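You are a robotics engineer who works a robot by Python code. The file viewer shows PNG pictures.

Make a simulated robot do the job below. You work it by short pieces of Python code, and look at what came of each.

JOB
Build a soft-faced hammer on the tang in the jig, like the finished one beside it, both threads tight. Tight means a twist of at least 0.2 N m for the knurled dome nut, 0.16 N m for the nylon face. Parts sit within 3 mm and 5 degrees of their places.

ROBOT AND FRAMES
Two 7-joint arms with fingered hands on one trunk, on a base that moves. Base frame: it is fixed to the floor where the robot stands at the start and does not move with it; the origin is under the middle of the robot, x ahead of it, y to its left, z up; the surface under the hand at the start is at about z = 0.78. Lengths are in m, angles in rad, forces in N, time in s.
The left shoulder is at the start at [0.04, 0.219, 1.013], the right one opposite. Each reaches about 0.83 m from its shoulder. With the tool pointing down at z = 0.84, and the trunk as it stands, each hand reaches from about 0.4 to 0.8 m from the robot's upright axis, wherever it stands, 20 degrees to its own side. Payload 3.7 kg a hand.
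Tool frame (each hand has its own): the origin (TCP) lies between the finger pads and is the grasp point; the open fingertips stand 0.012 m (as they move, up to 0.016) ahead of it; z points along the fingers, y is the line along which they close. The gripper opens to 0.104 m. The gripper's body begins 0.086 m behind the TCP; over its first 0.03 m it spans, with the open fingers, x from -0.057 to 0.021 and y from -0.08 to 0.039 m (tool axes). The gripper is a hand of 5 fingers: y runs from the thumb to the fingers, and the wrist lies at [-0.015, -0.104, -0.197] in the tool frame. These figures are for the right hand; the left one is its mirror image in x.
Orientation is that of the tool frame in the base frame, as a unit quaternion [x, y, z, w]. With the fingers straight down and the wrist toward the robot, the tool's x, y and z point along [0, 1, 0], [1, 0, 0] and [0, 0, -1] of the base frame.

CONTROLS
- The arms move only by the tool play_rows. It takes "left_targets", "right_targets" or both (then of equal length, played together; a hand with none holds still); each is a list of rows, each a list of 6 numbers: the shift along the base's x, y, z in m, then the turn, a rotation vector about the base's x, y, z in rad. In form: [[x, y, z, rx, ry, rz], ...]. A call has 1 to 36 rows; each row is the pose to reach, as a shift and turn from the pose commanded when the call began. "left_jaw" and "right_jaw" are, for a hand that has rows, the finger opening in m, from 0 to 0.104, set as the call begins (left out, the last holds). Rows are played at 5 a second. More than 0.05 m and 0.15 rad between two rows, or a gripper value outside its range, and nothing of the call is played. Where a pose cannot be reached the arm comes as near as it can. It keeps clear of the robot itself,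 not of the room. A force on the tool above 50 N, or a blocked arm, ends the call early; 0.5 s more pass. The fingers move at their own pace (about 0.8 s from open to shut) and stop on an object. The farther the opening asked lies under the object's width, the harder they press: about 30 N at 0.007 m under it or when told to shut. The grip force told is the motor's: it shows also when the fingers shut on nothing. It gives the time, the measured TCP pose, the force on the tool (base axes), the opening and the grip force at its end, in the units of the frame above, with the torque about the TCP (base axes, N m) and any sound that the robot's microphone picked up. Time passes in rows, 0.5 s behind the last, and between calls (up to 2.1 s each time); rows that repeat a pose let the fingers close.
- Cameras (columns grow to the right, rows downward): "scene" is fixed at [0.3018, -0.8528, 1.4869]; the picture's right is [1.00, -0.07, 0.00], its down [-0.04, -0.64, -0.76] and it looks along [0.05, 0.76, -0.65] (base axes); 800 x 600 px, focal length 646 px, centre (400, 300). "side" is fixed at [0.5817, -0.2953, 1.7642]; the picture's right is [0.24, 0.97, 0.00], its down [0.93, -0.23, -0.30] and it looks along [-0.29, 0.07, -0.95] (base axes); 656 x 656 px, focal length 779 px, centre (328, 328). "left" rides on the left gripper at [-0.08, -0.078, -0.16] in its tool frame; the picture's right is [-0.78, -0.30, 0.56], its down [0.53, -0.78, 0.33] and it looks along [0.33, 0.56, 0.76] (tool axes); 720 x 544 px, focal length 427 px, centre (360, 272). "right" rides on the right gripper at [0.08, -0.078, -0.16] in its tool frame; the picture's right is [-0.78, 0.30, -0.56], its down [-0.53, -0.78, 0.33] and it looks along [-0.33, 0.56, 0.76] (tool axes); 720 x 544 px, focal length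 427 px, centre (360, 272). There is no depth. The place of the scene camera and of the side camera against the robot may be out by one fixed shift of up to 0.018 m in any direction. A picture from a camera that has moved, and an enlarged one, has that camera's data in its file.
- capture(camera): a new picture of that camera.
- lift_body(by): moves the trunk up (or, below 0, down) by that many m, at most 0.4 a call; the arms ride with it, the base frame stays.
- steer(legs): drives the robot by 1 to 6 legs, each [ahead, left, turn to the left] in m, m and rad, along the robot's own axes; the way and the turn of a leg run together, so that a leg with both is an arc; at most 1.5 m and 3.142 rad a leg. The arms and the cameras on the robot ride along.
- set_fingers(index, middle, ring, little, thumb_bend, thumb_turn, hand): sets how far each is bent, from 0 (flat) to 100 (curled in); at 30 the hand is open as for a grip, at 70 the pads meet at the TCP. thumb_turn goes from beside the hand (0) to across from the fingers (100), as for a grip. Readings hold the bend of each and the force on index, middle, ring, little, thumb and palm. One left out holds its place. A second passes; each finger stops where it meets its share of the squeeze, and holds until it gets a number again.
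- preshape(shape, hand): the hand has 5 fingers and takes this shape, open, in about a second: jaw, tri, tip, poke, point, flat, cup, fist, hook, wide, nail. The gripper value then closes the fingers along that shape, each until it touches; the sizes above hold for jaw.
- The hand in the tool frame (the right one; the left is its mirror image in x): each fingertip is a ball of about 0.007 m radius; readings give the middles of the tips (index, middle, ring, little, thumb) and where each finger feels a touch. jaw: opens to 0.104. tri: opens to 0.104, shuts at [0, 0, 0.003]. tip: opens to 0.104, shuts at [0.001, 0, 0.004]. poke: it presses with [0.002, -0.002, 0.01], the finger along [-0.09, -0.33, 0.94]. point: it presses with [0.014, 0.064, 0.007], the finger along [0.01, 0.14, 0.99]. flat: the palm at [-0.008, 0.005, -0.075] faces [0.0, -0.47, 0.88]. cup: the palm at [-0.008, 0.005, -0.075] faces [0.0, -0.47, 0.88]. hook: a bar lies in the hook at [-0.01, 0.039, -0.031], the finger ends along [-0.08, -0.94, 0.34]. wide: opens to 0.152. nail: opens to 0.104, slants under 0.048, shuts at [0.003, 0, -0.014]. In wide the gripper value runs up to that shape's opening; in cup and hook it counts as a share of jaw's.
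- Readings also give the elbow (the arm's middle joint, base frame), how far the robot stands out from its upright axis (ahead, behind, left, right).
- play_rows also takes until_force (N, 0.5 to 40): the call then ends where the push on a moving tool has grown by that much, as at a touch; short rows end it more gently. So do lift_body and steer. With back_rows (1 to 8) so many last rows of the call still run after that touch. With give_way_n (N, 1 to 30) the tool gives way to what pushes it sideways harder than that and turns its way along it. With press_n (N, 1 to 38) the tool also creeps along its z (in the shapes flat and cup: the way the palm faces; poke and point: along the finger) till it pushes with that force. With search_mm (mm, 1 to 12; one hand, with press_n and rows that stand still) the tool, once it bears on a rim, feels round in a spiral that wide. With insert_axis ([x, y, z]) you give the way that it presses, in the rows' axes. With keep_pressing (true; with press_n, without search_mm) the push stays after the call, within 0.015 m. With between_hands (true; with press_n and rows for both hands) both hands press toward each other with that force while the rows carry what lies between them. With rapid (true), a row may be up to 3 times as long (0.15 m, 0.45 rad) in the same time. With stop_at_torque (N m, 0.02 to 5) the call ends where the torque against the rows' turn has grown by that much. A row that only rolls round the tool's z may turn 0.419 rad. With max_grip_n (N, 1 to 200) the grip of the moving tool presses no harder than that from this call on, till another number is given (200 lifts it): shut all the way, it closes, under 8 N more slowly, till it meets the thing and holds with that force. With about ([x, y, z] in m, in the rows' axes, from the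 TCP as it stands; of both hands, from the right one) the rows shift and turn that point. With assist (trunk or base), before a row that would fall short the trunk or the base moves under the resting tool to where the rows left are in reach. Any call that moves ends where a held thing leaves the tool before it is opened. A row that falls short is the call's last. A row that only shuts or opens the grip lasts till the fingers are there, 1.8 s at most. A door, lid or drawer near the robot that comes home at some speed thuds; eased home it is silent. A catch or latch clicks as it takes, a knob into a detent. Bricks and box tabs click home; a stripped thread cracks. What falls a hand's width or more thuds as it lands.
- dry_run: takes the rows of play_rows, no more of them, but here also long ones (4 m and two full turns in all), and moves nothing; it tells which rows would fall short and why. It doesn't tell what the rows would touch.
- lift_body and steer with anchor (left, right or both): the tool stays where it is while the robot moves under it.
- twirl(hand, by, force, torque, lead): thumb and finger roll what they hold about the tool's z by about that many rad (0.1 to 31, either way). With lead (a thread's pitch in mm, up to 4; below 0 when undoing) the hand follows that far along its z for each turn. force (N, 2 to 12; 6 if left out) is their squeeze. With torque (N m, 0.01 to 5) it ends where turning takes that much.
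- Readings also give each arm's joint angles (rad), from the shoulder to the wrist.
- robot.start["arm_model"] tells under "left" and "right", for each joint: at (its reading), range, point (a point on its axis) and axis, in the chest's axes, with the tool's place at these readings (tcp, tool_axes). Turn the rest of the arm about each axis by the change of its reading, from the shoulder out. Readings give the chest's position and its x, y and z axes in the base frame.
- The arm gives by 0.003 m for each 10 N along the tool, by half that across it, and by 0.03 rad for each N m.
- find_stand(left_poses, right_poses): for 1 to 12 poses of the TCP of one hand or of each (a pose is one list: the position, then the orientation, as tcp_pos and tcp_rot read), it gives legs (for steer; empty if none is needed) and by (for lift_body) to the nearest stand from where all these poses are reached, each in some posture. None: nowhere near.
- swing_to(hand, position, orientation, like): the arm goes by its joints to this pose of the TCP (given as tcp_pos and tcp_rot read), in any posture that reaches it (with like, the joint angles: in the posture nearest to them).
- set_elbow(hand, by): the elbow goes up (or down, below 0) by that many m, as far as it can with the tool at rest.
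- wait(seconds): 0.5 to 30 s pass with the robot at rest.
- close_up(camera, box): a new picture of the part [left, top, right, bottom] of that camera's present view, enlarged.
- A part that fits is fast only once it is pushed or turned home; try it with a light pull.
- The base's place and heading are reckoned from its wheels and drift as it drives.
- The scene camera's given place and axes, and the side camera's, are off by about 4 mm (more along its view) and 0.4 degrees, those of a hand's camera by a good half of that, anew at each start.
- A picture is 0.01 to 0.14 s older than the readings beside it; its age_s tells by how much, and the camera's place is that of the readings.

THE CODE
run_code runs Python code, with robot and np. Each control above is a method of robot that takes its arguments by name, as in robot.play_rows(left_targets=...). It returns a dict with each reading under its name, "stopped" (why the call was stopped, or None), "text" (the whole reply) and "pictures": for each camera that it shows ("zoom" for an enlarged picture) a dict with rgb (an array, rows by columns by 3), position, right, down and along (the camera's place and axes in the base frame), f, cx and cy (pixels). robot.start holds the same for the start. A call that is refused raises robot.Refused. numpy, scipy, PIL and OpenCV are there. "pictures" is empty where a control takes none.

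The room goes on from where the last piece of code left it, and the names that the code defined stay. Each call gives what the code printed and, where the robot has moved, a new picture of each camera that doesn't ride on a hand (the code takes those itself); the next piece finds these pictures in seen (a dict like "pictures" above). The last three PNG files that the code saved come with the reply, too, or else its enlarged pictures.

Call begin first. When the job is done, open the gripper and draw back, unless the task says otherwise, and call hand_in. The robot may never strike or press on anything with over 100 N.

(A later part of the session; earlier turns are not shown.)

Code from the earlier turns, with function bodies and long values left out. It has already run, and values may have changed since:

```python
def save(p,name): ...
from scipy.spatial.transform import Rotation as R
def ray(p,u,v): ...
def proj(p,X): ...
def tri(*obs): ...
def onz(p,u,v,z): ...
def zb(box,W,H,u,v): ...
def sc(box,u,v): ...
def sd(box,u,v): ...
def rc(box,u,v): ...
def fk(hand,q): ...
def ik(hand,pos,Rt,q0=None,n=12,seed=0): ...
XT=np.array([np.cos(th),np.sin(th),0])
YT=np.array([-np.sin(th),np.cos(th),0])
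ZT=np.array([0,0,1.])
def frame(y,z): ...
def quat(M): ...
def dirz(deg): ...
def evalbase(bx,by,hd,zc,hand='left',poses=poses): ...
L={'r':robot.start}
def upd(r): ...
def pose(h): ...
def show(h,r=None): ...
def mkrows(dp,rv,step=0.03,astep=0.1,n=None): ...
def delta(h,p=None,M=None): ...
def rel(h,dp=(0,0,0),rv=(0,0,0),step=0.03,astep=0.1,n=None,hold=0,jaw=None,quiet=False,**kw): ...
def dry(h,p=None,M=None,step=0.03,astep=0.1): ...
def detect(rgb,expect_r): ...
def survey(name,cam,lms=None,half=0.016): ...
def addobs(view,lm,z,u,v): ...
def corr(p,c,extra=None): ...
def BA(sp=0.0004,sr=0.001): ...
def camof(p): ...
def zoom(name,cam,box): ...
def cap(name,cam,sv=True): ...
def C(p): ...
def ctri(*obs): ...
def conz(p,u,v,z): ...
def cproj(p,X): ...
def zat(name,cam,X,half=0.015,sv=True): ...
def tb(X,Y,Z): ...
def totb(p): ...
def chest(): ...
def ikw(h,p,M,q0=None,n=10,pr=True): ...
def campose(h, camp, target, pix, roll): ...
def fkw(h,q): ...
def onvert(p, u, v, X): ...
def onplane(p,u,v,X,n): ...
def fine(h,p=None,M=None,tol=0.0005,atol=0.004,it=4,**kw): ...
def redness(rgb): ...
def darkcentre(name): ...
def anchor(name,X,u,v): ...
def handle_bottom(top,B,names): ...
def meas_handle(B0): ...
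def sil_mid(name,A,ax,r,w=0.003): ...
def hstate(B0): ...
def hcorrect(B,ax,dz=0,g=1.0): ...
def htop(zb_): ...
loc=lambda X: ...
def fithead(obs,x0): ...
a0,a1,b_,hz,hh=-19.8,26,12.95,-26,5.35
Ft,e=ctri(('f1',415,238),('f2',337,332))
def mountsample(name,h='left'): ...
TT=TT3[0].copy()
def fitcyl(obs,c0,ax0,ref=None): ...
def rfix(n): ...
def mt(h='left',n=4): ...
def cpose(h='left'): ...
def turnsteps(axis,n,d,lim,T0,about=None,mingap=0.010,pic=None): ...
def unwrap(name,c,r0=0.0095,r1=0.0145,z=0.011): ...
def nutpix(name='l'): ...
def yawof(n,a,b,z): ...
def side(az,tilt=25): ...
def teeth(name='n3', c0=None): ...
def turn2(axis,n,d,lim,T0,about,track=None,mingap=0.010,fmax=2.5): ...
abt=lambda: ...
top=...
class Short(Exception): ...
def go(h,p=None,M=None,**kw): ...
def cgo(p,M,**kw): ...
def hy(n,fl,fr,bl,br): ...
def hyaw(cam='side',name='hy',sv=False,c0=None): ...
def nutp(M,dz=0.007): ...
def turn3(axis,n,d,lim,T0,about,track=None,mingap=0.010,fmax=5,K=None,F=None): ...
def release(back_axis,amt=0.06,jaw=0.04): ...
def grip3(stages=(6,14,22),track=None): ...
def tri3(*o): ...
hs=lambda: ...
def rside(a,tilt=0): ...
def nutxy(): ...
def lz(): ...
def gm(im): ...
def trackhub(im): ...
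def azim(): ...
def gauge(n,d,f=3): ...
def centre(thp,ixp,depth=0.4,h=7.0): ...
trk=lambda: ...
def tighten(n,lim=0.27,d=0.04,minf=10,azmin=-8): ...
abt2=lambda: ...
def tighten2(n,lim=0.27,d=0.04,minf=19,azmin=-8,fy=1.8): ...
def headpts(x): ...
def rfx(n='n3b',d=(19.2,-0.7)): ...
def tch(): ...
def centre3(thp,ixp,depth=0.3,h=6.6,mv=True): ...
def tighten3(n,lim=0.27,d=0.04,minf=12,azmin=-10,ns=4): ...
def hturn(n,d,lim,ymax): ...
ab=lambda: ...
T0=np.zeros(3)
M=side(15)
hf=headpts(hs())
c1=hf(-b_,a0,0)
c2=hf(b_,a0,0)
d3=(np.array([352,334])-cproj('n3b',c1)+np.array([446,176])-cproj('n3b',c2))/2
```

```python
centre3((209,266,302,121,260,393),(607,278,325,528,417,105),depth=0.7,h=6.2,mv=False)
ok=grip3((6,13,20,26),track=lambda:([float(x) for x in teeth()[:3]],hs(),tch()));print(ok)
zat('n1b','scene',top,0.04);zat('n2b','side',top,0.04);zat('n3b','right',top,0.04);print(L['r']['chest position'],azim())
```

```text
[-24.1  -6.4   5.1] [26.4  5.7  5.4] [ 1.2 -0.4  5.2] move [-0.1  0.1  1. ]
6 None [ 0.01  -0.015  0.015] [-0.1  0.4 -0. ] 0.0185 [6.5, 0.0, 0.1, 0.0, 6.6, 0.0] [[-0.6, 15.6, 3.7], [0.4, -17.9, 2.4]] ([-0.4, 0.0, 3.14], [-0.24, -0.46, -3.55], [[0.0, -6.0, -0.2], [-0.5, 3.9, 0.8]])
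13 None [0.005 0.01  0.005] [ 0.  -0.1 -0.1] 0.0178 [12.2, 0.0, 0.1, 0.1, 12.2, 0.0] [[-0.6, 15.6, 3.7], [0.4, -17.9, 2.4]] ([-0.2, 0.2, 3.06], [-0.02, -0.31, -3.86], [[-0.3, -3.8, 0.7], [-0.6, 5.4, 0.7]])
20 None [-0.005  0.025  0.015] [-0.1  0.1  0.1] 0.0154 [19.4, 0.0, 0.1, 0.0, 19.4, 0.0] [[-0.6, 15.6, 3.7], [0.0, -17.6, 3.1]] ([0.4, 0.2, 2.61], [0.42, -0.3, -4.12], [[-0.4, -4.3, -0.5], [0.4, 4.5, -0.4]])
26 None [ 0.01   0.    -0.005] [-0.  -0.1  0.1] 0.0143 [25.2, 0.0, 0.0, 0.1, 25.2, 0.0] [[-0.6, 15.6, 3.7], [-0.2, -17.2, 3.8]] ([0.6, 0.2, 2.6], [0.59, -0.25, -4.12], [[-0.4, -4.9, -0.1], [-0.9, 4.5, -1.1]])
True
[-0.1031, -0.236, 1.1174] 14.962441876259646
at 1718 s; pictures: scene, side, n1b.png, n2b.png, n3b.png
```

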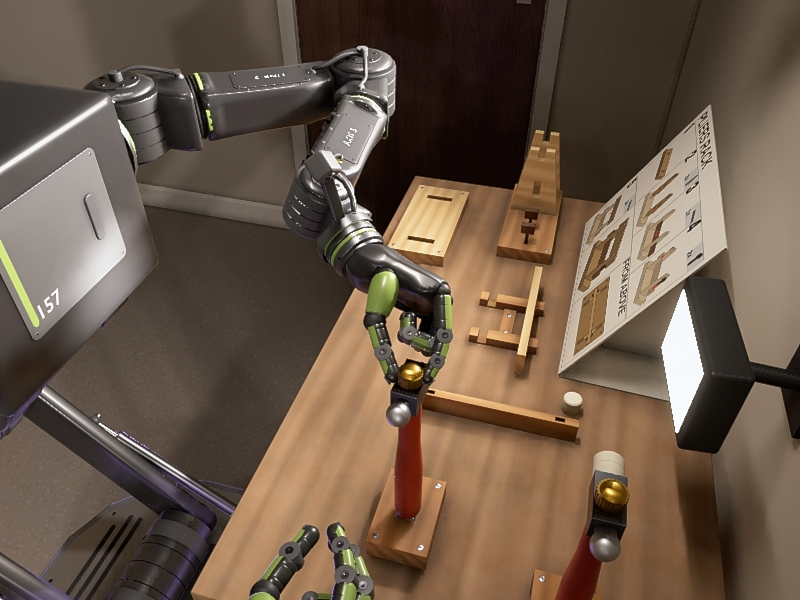

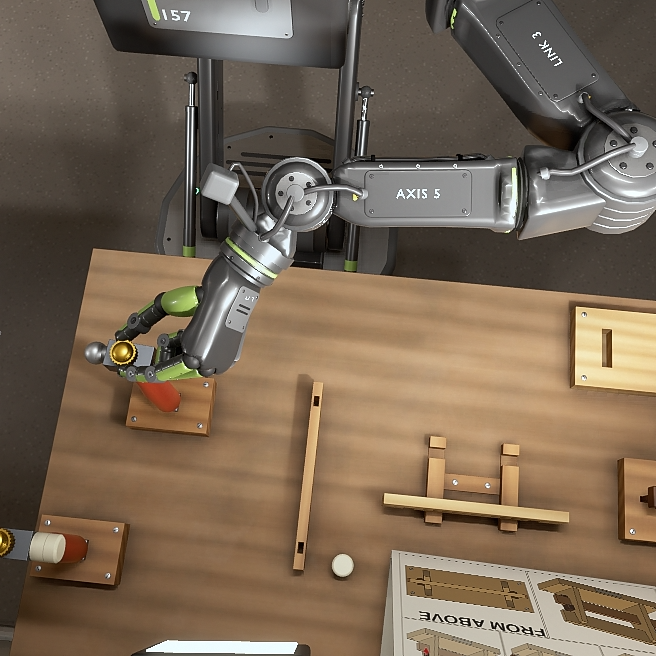

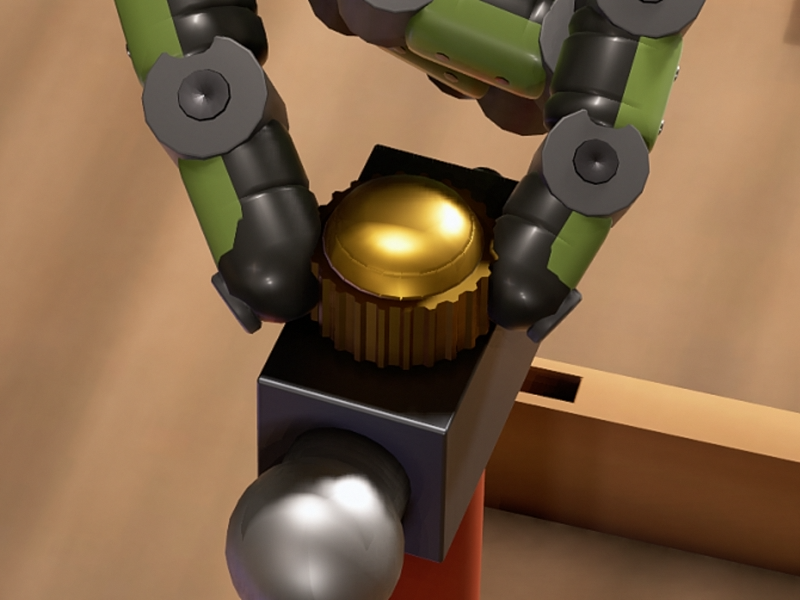

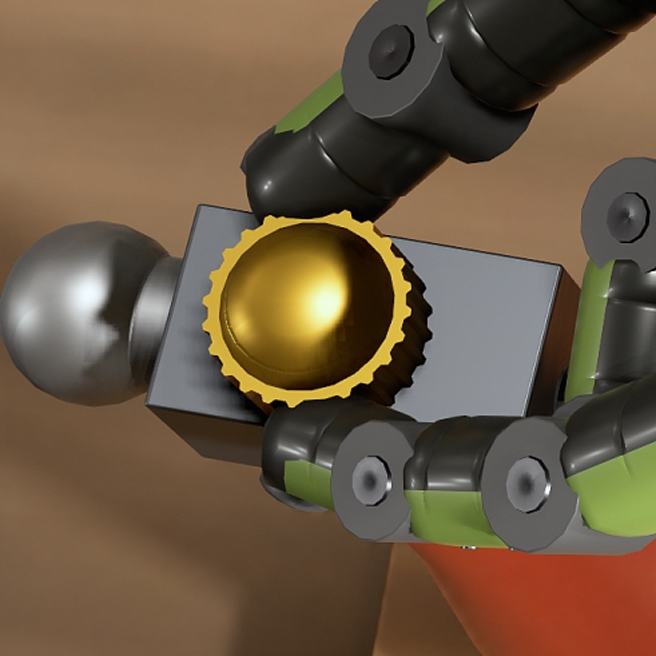

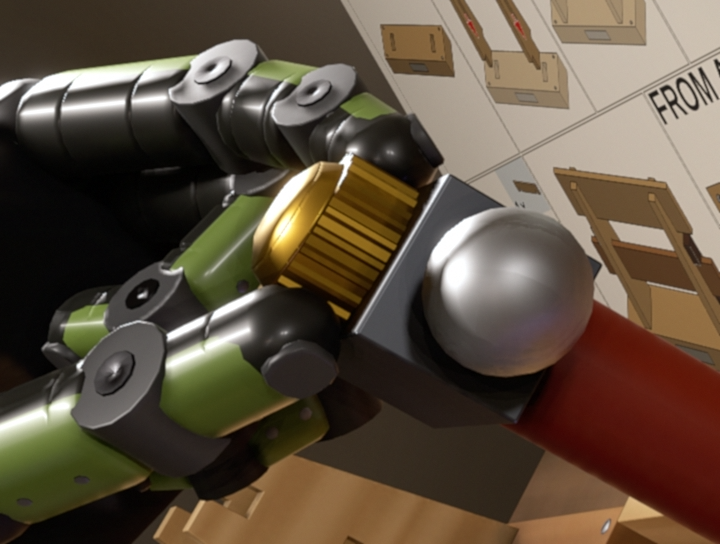

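```python
tighten3(6,lim=0.265,d=0.04,minf=15,azmin=-12,ns=3)
zat('n1b','scene',top,0.04);zat('n2b','side',top,0.04);zat('n3b','right',top,0.04);None
```

```text
az 12.8 None twist 0.054 F [-0.1 -0.3 -0.2] 25.1 25.0 [[-0.6, 15.6, 3.7], [-0.3, -16.6, 2.6]] [0.4, 0.4, 2.0] -4.6 [[-0.7, -4.7, -0.2], [-1.3, 3.8, 1.0]] 1.1174
az 10.2 None twist 0.115 F [ 0.4 -0.1  0.1] 25.0 24.9 [[-0.6, 15.6, 3.7], [-0.8, -18.4, 3.1]] [0.4, 0.2, 1.58] -4.87 [[0.3, -4.9, 0.0], [0.2, 5.8, -0.3]] 1.1208
az 8.4 None twist 0.169 F [ 0.4 -0.3 -0.2] 25.5 25.1 [[-0.6, 15.6, 3.7], [-0.8, -18.4, 3.1]] [0.0, 0.4, 1.16] -5.23 [[0.0, -4.4, 0.3], [0.9, 5.1, -0.4]] 1.1208
az 6.2 None twist 0.206 F [ 0.5  0.2 -0.3] 26.2 25.4 [[-0.6, 15.6, 3.7], [-0.8, -18.4, 3.1]] [-0.2, 0.0, 0.84] -4.98 [[-1.0, -4.3, 1.0], [0.6, 5.7, -1.1]] 1.1208
az 4.1 None twist 0.278 F [0.8 0.5 0.1] 26.3 25.1 [[-0.6, 15.6, 4.2], [0.3, -18.1, 2.3]] [-0.8, -0.4, 0.4] -5.65 [[1.3, -5.0, 0.6], [0.0, 4.5, -0.7]] 1.1208
halt
at 1730 s; pictures: scene, side, n1b.png, n2b.png, n3b.png
```

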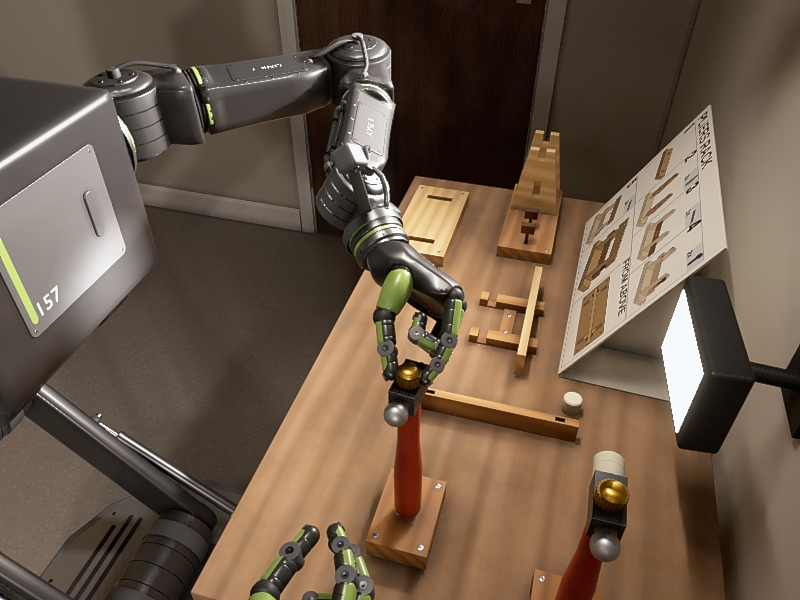

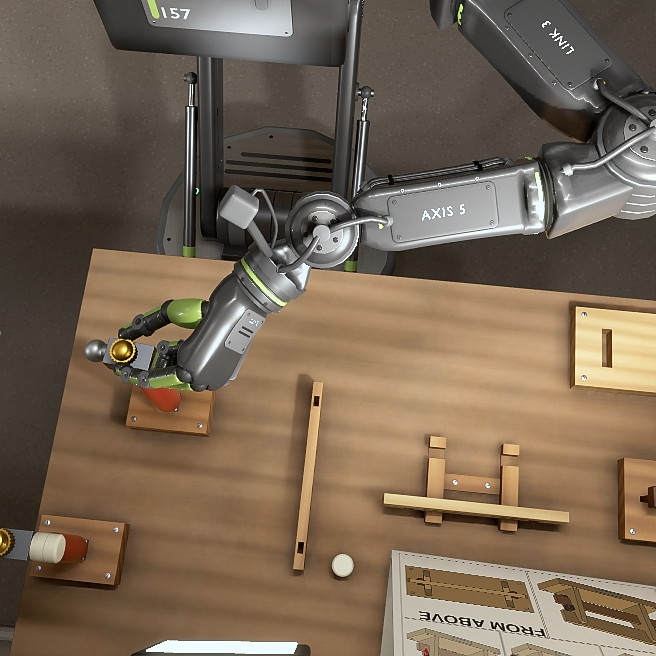

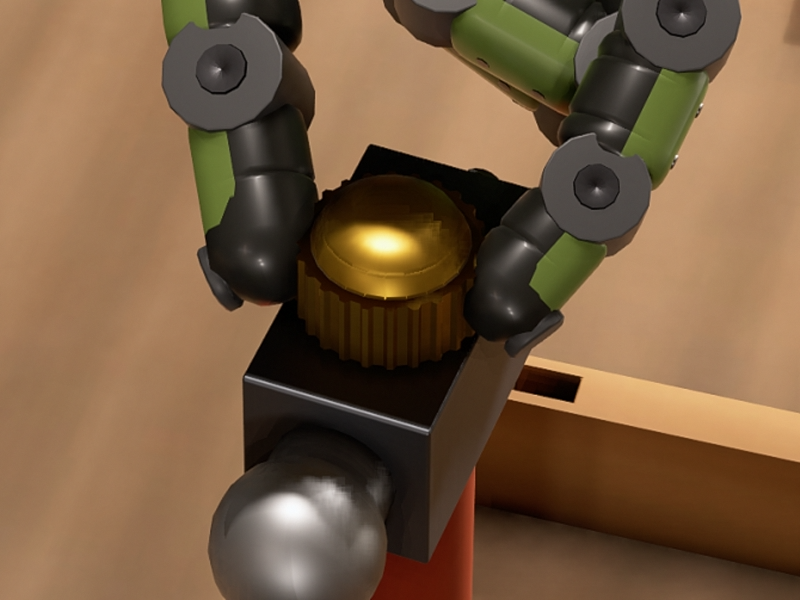

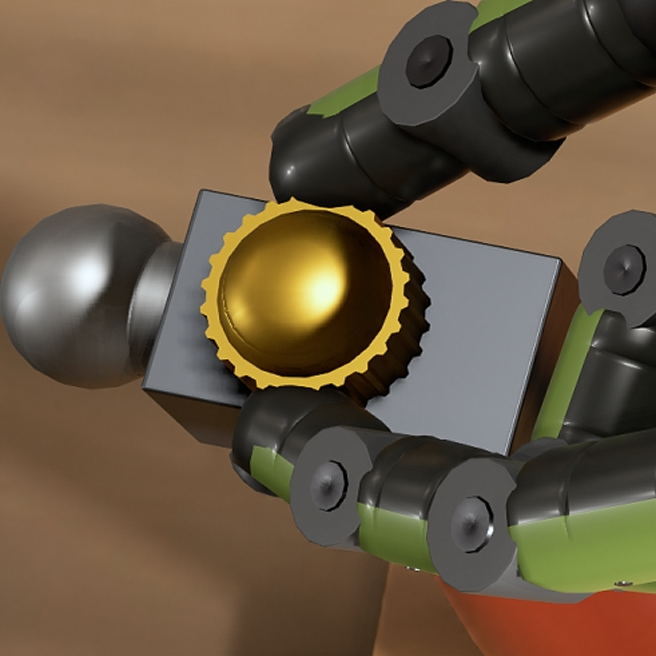

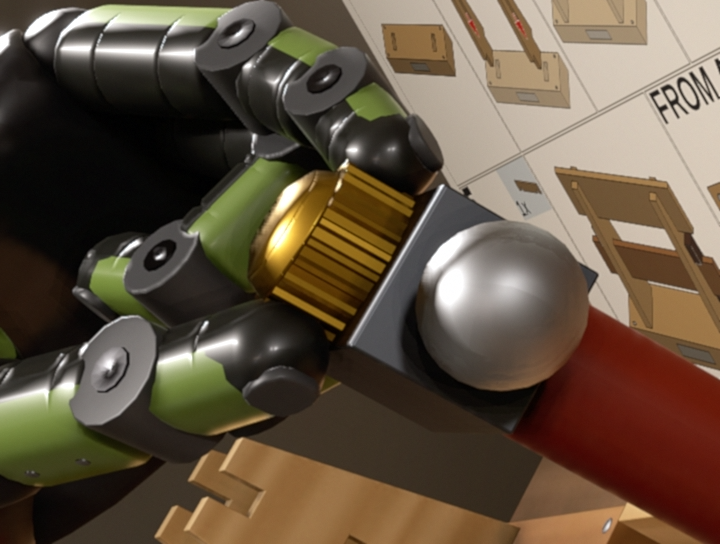

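```python
Tq,Fw=mt(n=6);print('twist',((Tq-T0)-np.cross(abt2(),Fw))[2],totb(Fw),teeth(),hs(),hyaw('side')[0])
tighten3(2,lim=0.33,d=0.03,minf=15,azmin=-12,ns=5)
print(hyaw('side')[0])
zat('n1b','scene',top,0.04);zat('n2b','side',top,0.04);zat('n3b','right',top,0.04);None
```

```text
twist 0.24020032098945762 [1.2636 0.334  0.0317] (np.float64(-1.0), np.float64(-0.4), 0.17, np.float64(0.227)) [-0.85, -0.74, -5.66] [-1.05, -0.51, -5.45]
az 2.3 None twist 0.302 F [ 0.6 -0.1 -0.6] 26.0 25.5 [[0.2, 13.7, 3.7], [0.3, -18.1, 2.3]] [-0.4, 0.2, 14.46] -5.93 [[-1.5, -1.9, 1.5], [0.3, 4.4, -0.1]] 1.1207
az 0.4 None twist 0.323 F [ 0.3 -0.2 -1.4] 26.1 25.9 [[0.2, 13.7, 3.7], [0.3, -18.1, 2.3]] [0.0, 0.2, 13.37] -6.1 [[-1.1, -2.3, 1.4], [-0.6, 3.3, -0.7]] 1.1207
[-0.26, 0.07, -5.81]
at 1740 s; pictures: scene, side, n1b.png, n2b.png, n3b.png
```

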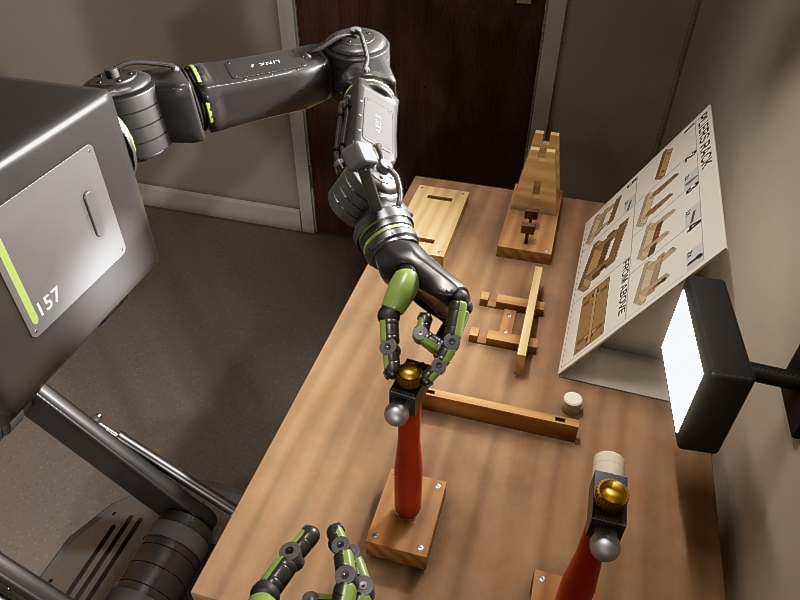

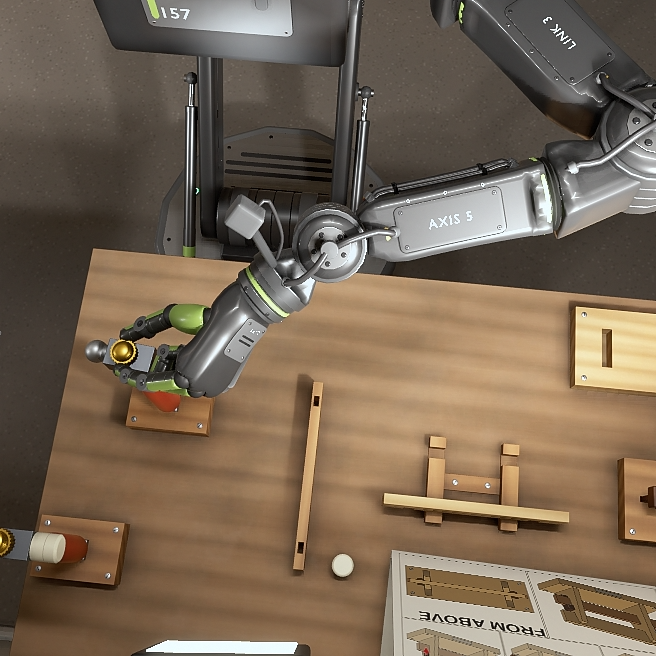

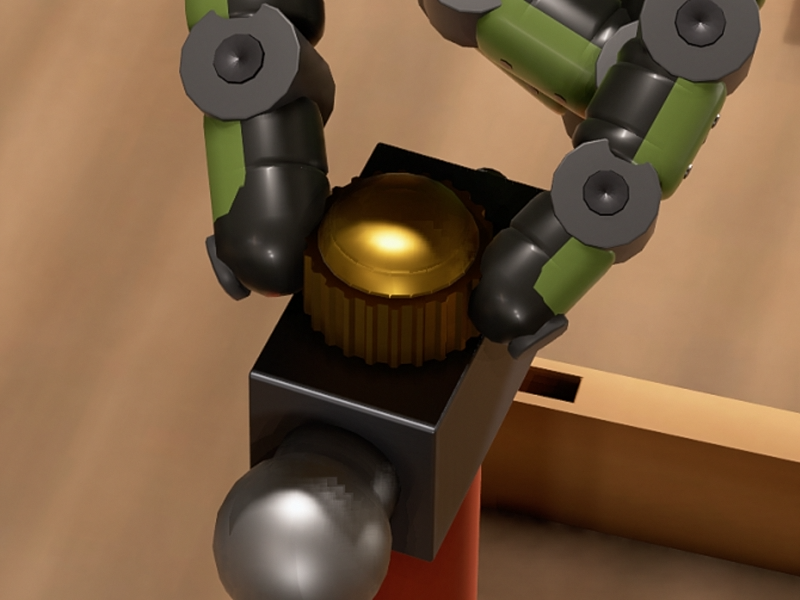

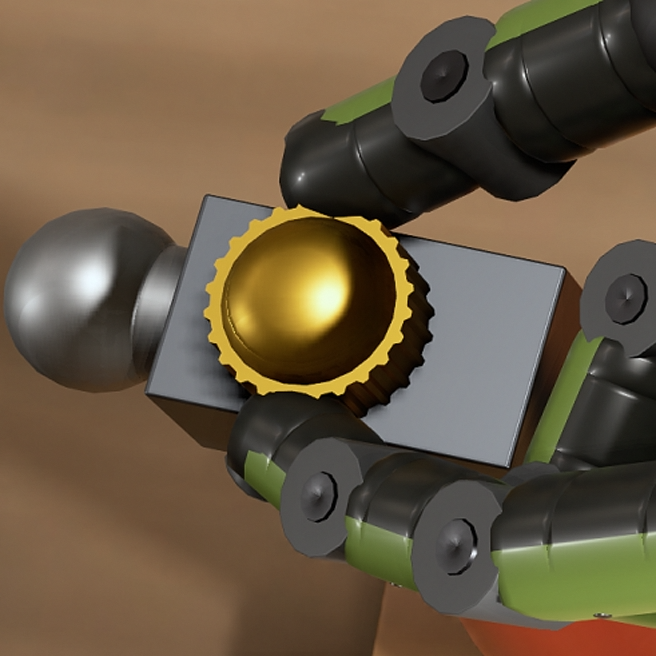

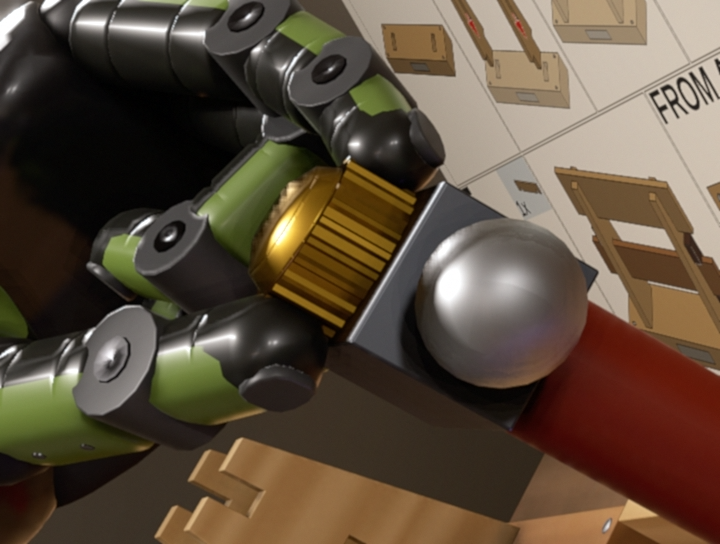

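```python
tighten3(3,lim=0.35,d=0.03,minf=15,azmin=-12,ns=5)
print(hyaw('side')[0])
zat('n1b','scene',top,0.04);zat('n2b','side',top,0.04);zat('n3b','right',top,0.04);None
```

```text
az -1.2 None twist 0.312 F [ 0.6 -0.5 -0. ] 27.4 26.6 [[-0.9, 14.4, 4.5], [0.3, -18.1, 2.3]] [-0.2, 0.4, 12.15] -6.33 [[0.2, -2.8, 1.2], [-0.4, 4.4, -0.4]] 1.1208
az -3.5 None twist 0.144 F [0.2 3.9 0.7] 17.9 19.3 [[-1.6, 4.7, 0.9], [-1.2, -13.3, 1.9]] [-3.2, -4.0, 2.17] -2.34 [[-3.0, 1.6, 8.1], [6.5, -2.0, 6.5]] 1.1215
halt
[-2.24, -5.11, -3.32]
at 1747 s; pictures: scene, side, n1b.png, n2b.png, n3b.png
```

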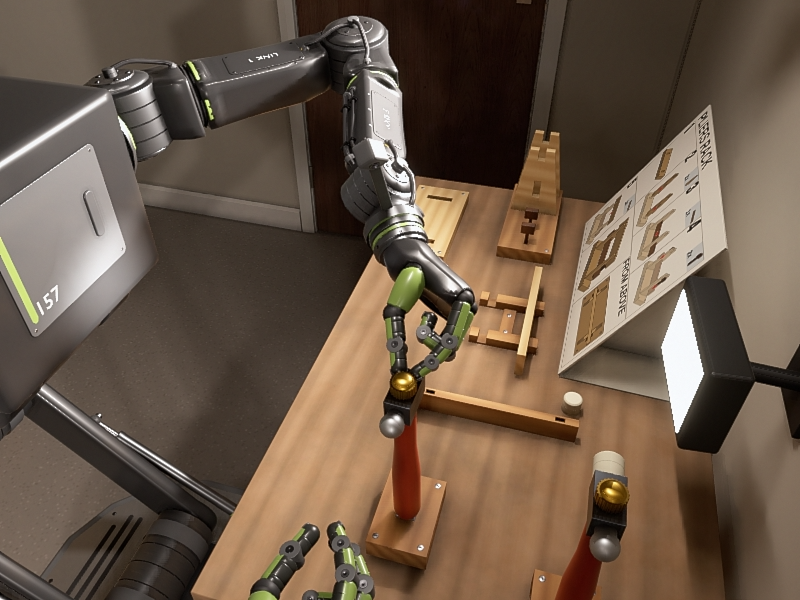

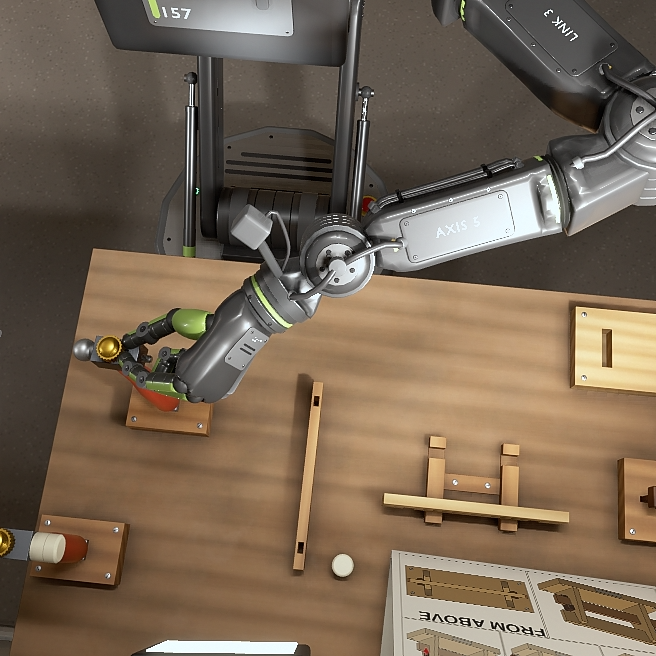

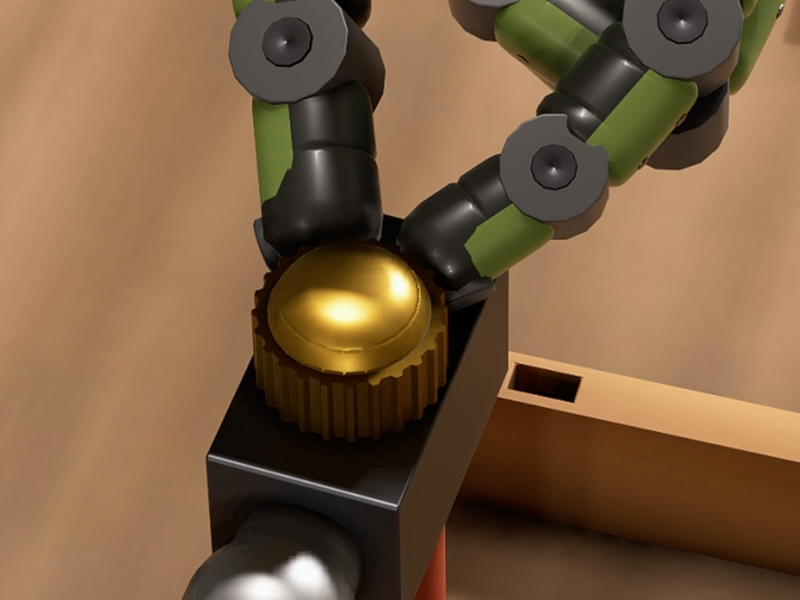

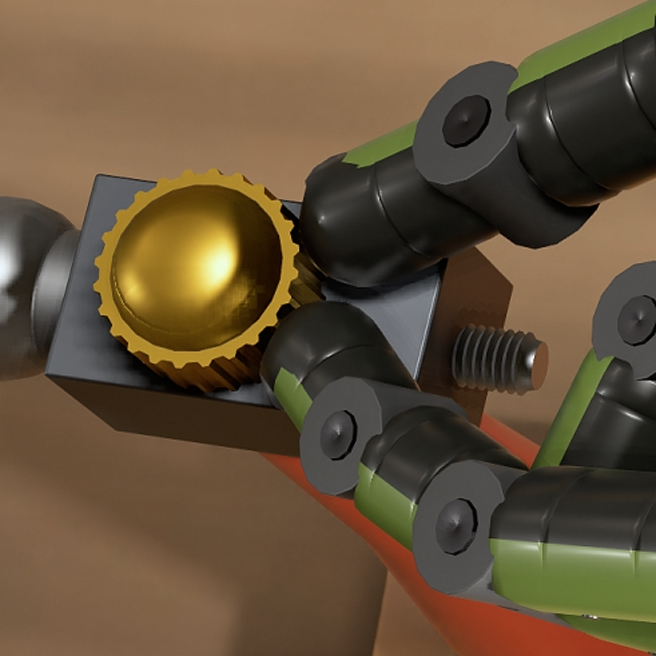

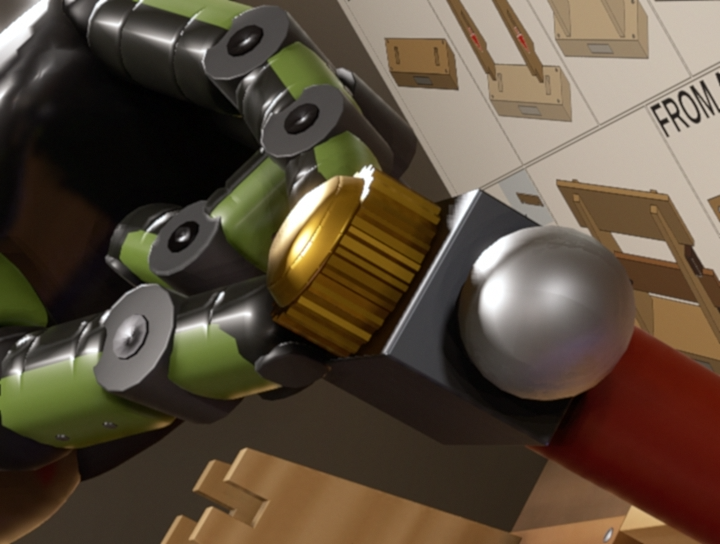

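```python
r=rel('left',tb(0.0007,0.003,0.001),n=3,hold=1,jaw=0.0,max_grip_n=3,quiet=True);print(r['stopped'],np.round(totb(np.array(r['left_contact_force'])),1),r['left_finger forces'],r['left_finger_gap'])
for i in range(4):
    r=rel('left',tb(0.0008,0.004,0.001),n=4,hold=1,quiet=True,until_force=4);print(r['stopped'],np.round(totb(np.array(r['left_contact_force'])),1),r['left_finger forces'],r['left_finger_gap'],hs())
zat('n1b','scene',top,0.04);zat('n2b','side',top,0.04);zat('base','scene',np.array([TT[0],TT[1],0.811])-YT*0.006,0.016);None
```

```text
None [-0.2  0.2  2.2] [3.2, 0.0, 0.0, 0.0, 1.2, 0.0] 0.0081
None [ 1.  -0.8  2.9] [4.0, 0.0, 0.0, 0.0, 1.6, 0.1] 0.0097 [-3.76, 5.03, 9.75]
None [-0.   0.4  0.4] [1.0, 0.0, 0.0, 0.0, 1.0, 0.1] 0.0098 [0.65, -5.67, -3.22]
stopped in row 4 (left hand): the held thing left the tool; the commanded pose is now the measured one [0.2 1.5 0. ] [0.5, 0.1, 0.1, 0.0, 0.8, 0.0] 0.0085 [1.3, -6.01, -2.62]
None [-0.6 -0.1  0.5] [0.0, 0.0, 0.1, 0.0, 0.0, 0.0] 0.0 [0.36, -2.02, -3.36]
at 1756 s; pictures: scene, side, n1b.png, n2b.png, base.png
```

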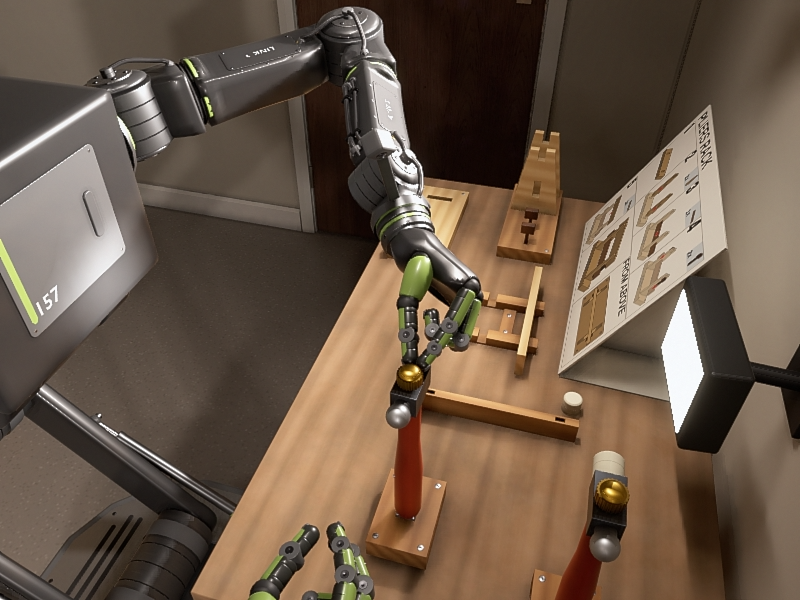

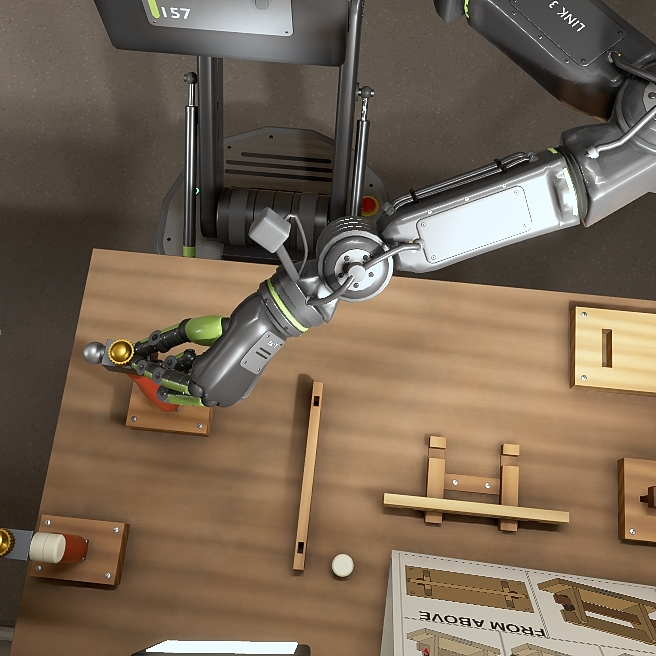

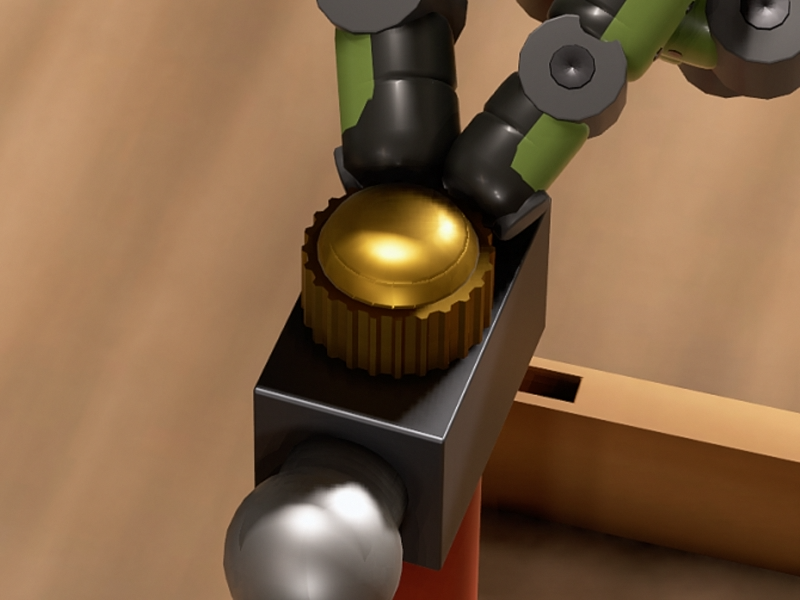

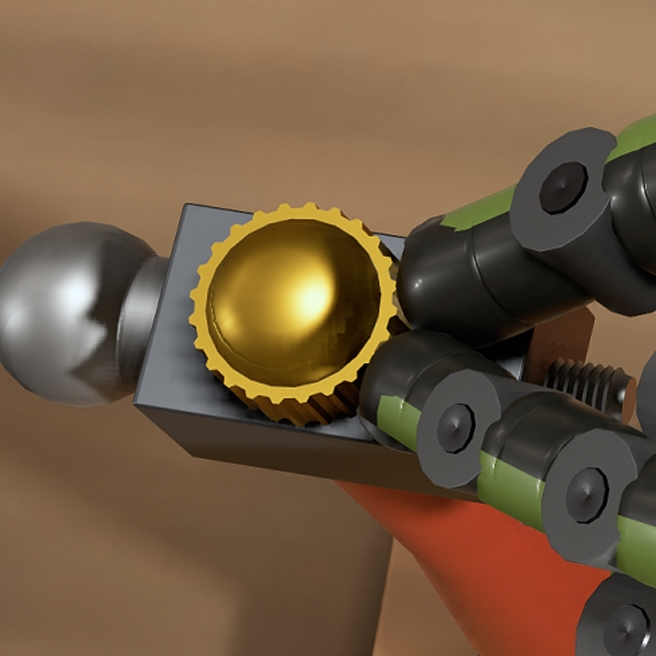

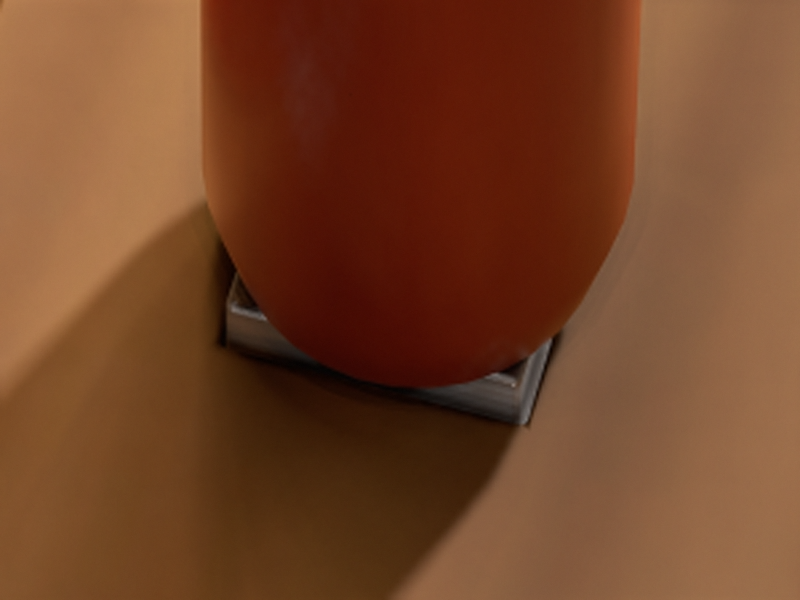

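```python
rel('left',tb(0,0.006,0.001),n=4,hold=1,quiet=True,until_force=3)
rel('left',tb(0,0.012,0.02),n=5,hold=1,quiet=True,until_force=3)
rel('left',tb(0,0.04,0.03),hold=1,until_force=3)
print(teeth(),hs(),hyaw('side')[0])
zat('n1b','scene',top,0.04);zat('n2b','side',top,0.04);zat('base','scene',np.array([TT[0],TT[1],0.811])-YT*0.006,0.016);None
```

```text
left t 1761.0 stop: None | pos [ 0.3726 -0.3647  1.0907] rot [0.705, 0.464, -0.448, 0.294] F [-0.7, 0.2, 0.2] Tq [0.03, 0.0, -0.01] gap 0.0 grip 2.7 ff [0.0, 0.1, 0.0, 0.0, 0.0, 0.0] q [2.272, 0.831, -2.323, 2.011, 1.079, 0.005, 2.135] elb [0.2525, 0.1099, 1.2573]
(np.float64(0.0), np.float64(0.2), 0.93, np.float64(0.276)) [0.12, -0.18, -3.35] [0.04, 0.22, -3.35]
at 1761 s; pictures: scene, side, n1b.png, n2b.png, base.png
```

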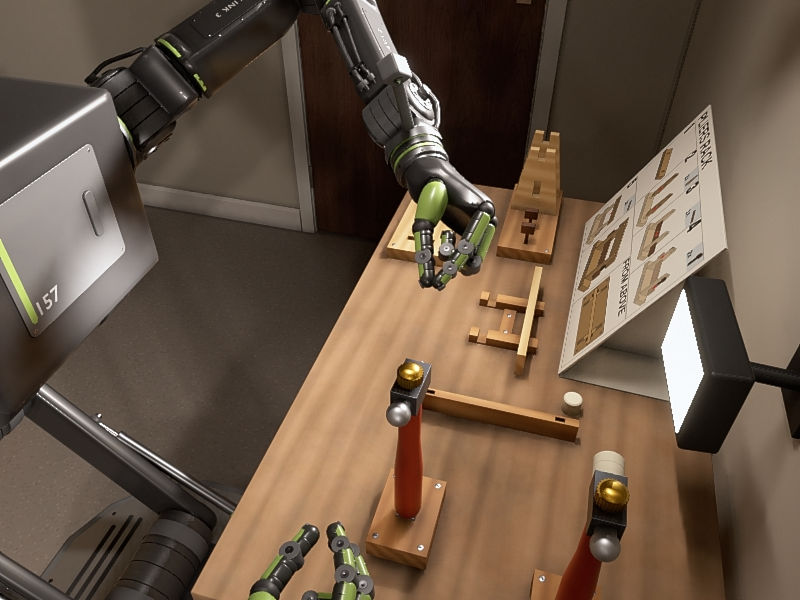

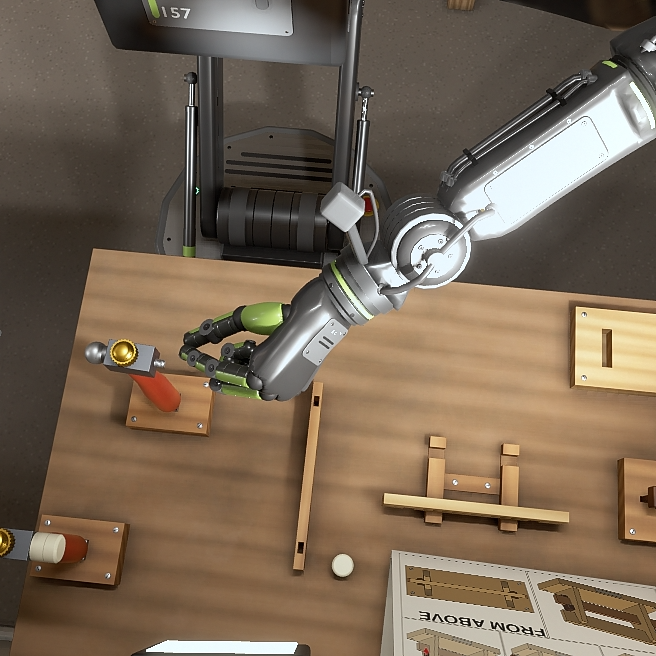

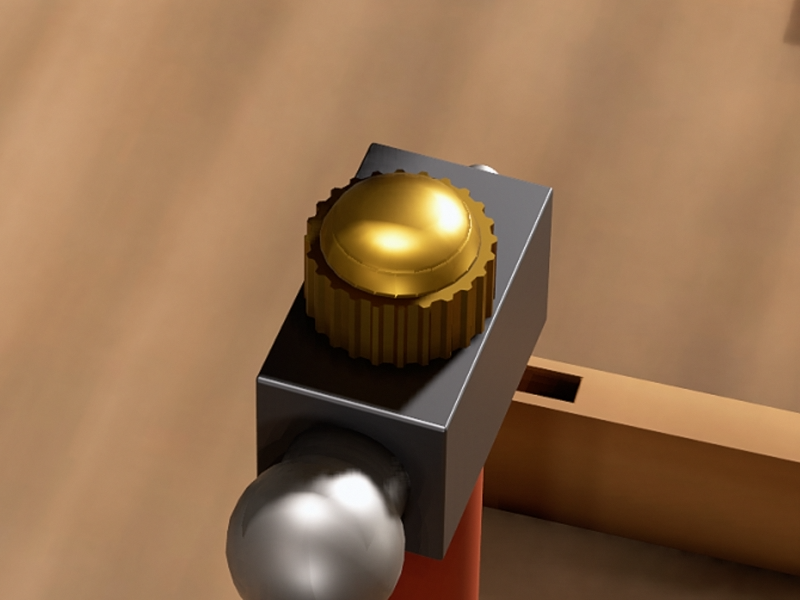

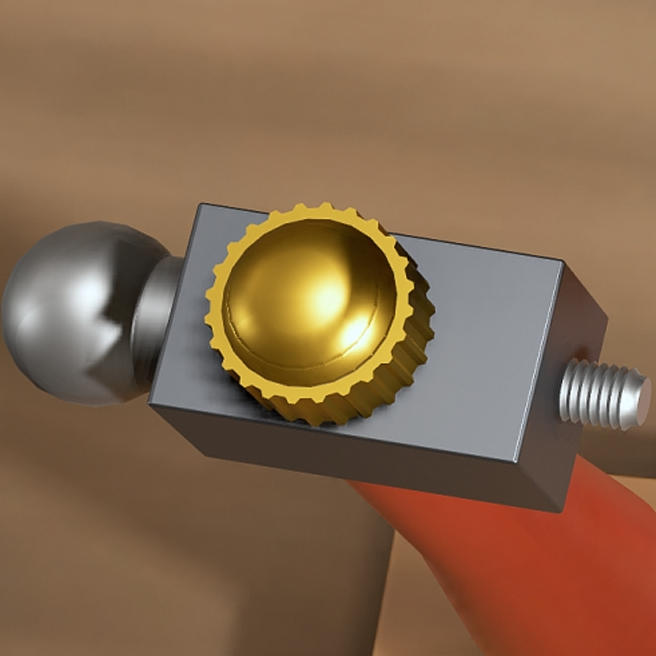

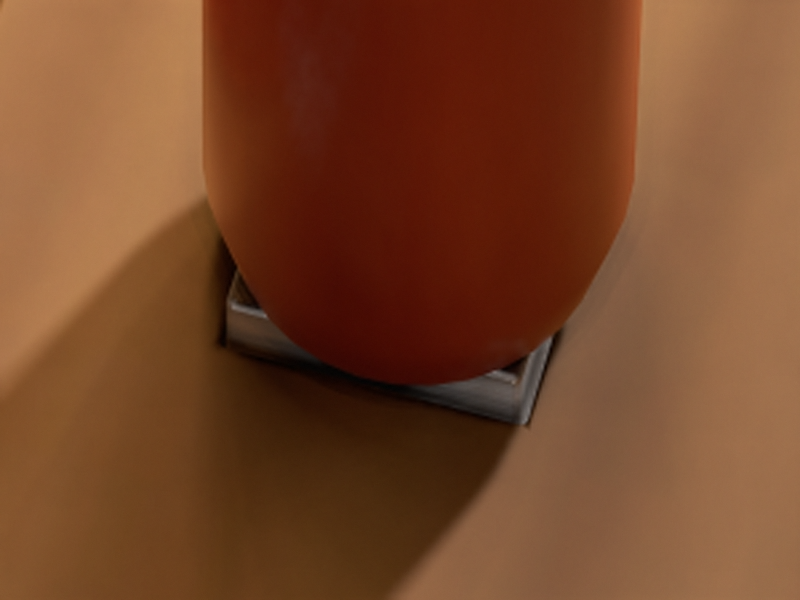

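```python
zat('f1','scene',Ft-[0,0,0.012],0.03);zat('f2','side',Ft-[0,0,0.012],0.03)
zat('f3','scene',Ft+tb(0.03,0.05,0.06),0.16)
print(Ft,totb(Ft))
```

```text
[ 0.5814 -0.2753  0.8033] [ 0.6405 -0.0599  0.8033]
at 1761 s; pictures: f1.png, f2.png, f3.png
```

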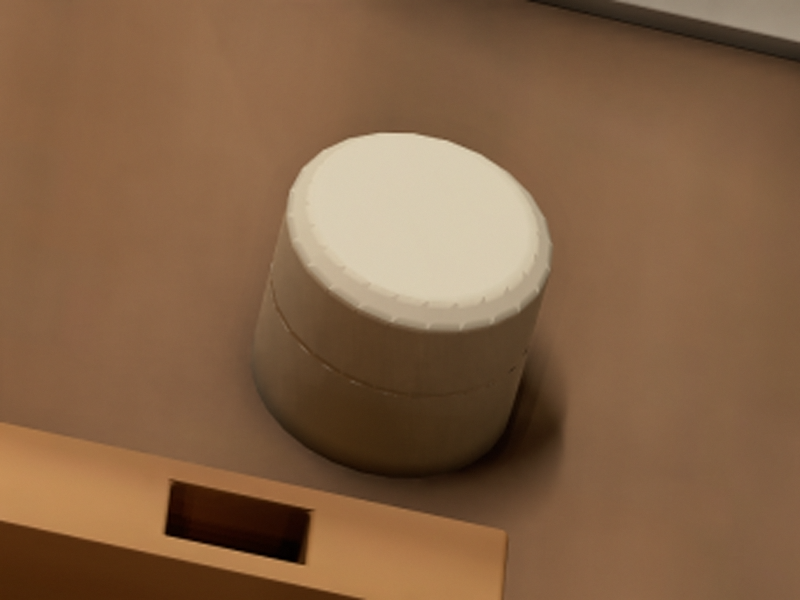

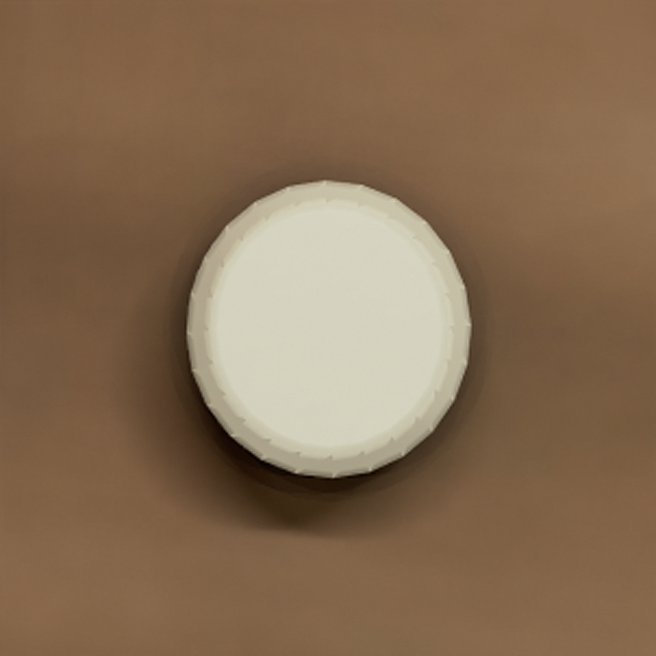

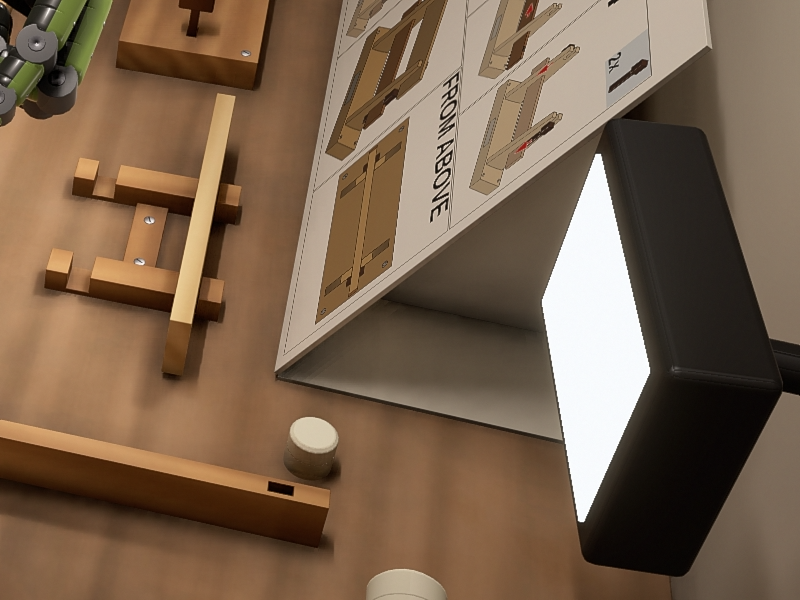

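```python
pb=conz('f3',277,376,0.781);pb2=conz('f3',560,440,0.781);print('poster base',totb(pb),totb(pb2))
nrm=np.cross(pb2-pb,ZT);nrm/=np.linalg.norm(nrm)
p=C('f3')
def ray(p,u,v): d=p['along']+p['right']*(u-p['cx'])/p['f']+p['down']*(v-p['cy'])/p['f'];return p['position'],d/np.linalg.norm(d)
o,d=ray(p,712,47);pt=o+d*((pb-o)@nrm)/(d@nrm);print('poster top',totb(pt))
print('face top',totb(tri3(('f1',421,222),('f2',329,328))),'bar end',totb(conz('f3',330,490,0.81)))
for yaw in (20,35,50):
    M=R.from_rotvec(ZT*np.radians(yaw)).as_matrix()@frame(XT,-ZT);print(yaw);ikw('left',Ft-[0,0,0.006],M,n=8)
print(L['r']['chest position'])
```

```text
poster base [ 0.6186 -0.0014  0.781 ] [ 0.7723 -0.0062  0.781 ]
poster top [ 0.7695 -0.0061  1.044 ]
face top [ 0.6406 -0.06    0.803 ] bar end [ 0.6506 -0.103   0.81  ]
20
[ 1.34  0.46 -1.58  1.16  0.8  -1.11  1.26] m0.86 elb(tb) [0.31 0.09 1.05] wr [ 0.54 -0.08  0.99]
[ 1.38  0.46 -1.67  1.16 -2.3   1.08 -1.85] m0.56 elb(tb) [0.31 0.09 1.06] wr [ 0.54 -0.08  0.99]
35
[ 1.48  0.36 -1.86  1.08  0.96 -1.16  1.58] m0.71 elb(tb) [0.32 0.06 1.09] wr [ 0.55 -0.11  0.99]
[ 1.44  0.36 -1.78  1.08 -2.24  1.2  -1.59] m0.62 elb(tb) [0.32 0.06 1.08] wr [ 0.55 -0.11  0.99]
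[ 0.83 -0.   -0.28  1.08 -0.26 -1.44  0.82] m0.40 elb(tb) [ 0.27 -0.04  0.92] wr [ 0.55 -0.11  0.99]
[ 1.27  0.37 -1.44  1.08 -2.47  1.32 -1.71] m0.39 elb(tb) [0.31 0.06 1.03] wr [ 0.55 -0.11  0.99]
50
[ 1.34  0.27 -1.57  0.93  0.77 -1.41  1.66] m0.60 elb(tb) [0.32 0.03 1.05] wr [ 0.56 -0.13  0.99]
[ 1.39  0.27 -1.69  0.93 -2.27  1.37 -1.45] m0.59 elb(tb) [0.33 0.03 1.06] wr [ 0.56 -0.13  0.99]
[ 1.62  0.17 -2.25  0.93 -1.81  1.14 -1.32] m0.31 elb(tb) [0.34 0.01 1.12] wr [ 0.56 -0.13  0.99]
[ 0.89 -0.16 -0.08  0.93 -0.58 -1.47  0.98] m0.24 elb(tb) [ 0.28 -0.09  0.94] wr [ 0.56 -0.13  0.99]
[-0.1028, -0.2364, 1.1221]
at 1761 s; pictures: none, as the robot has not moved
```

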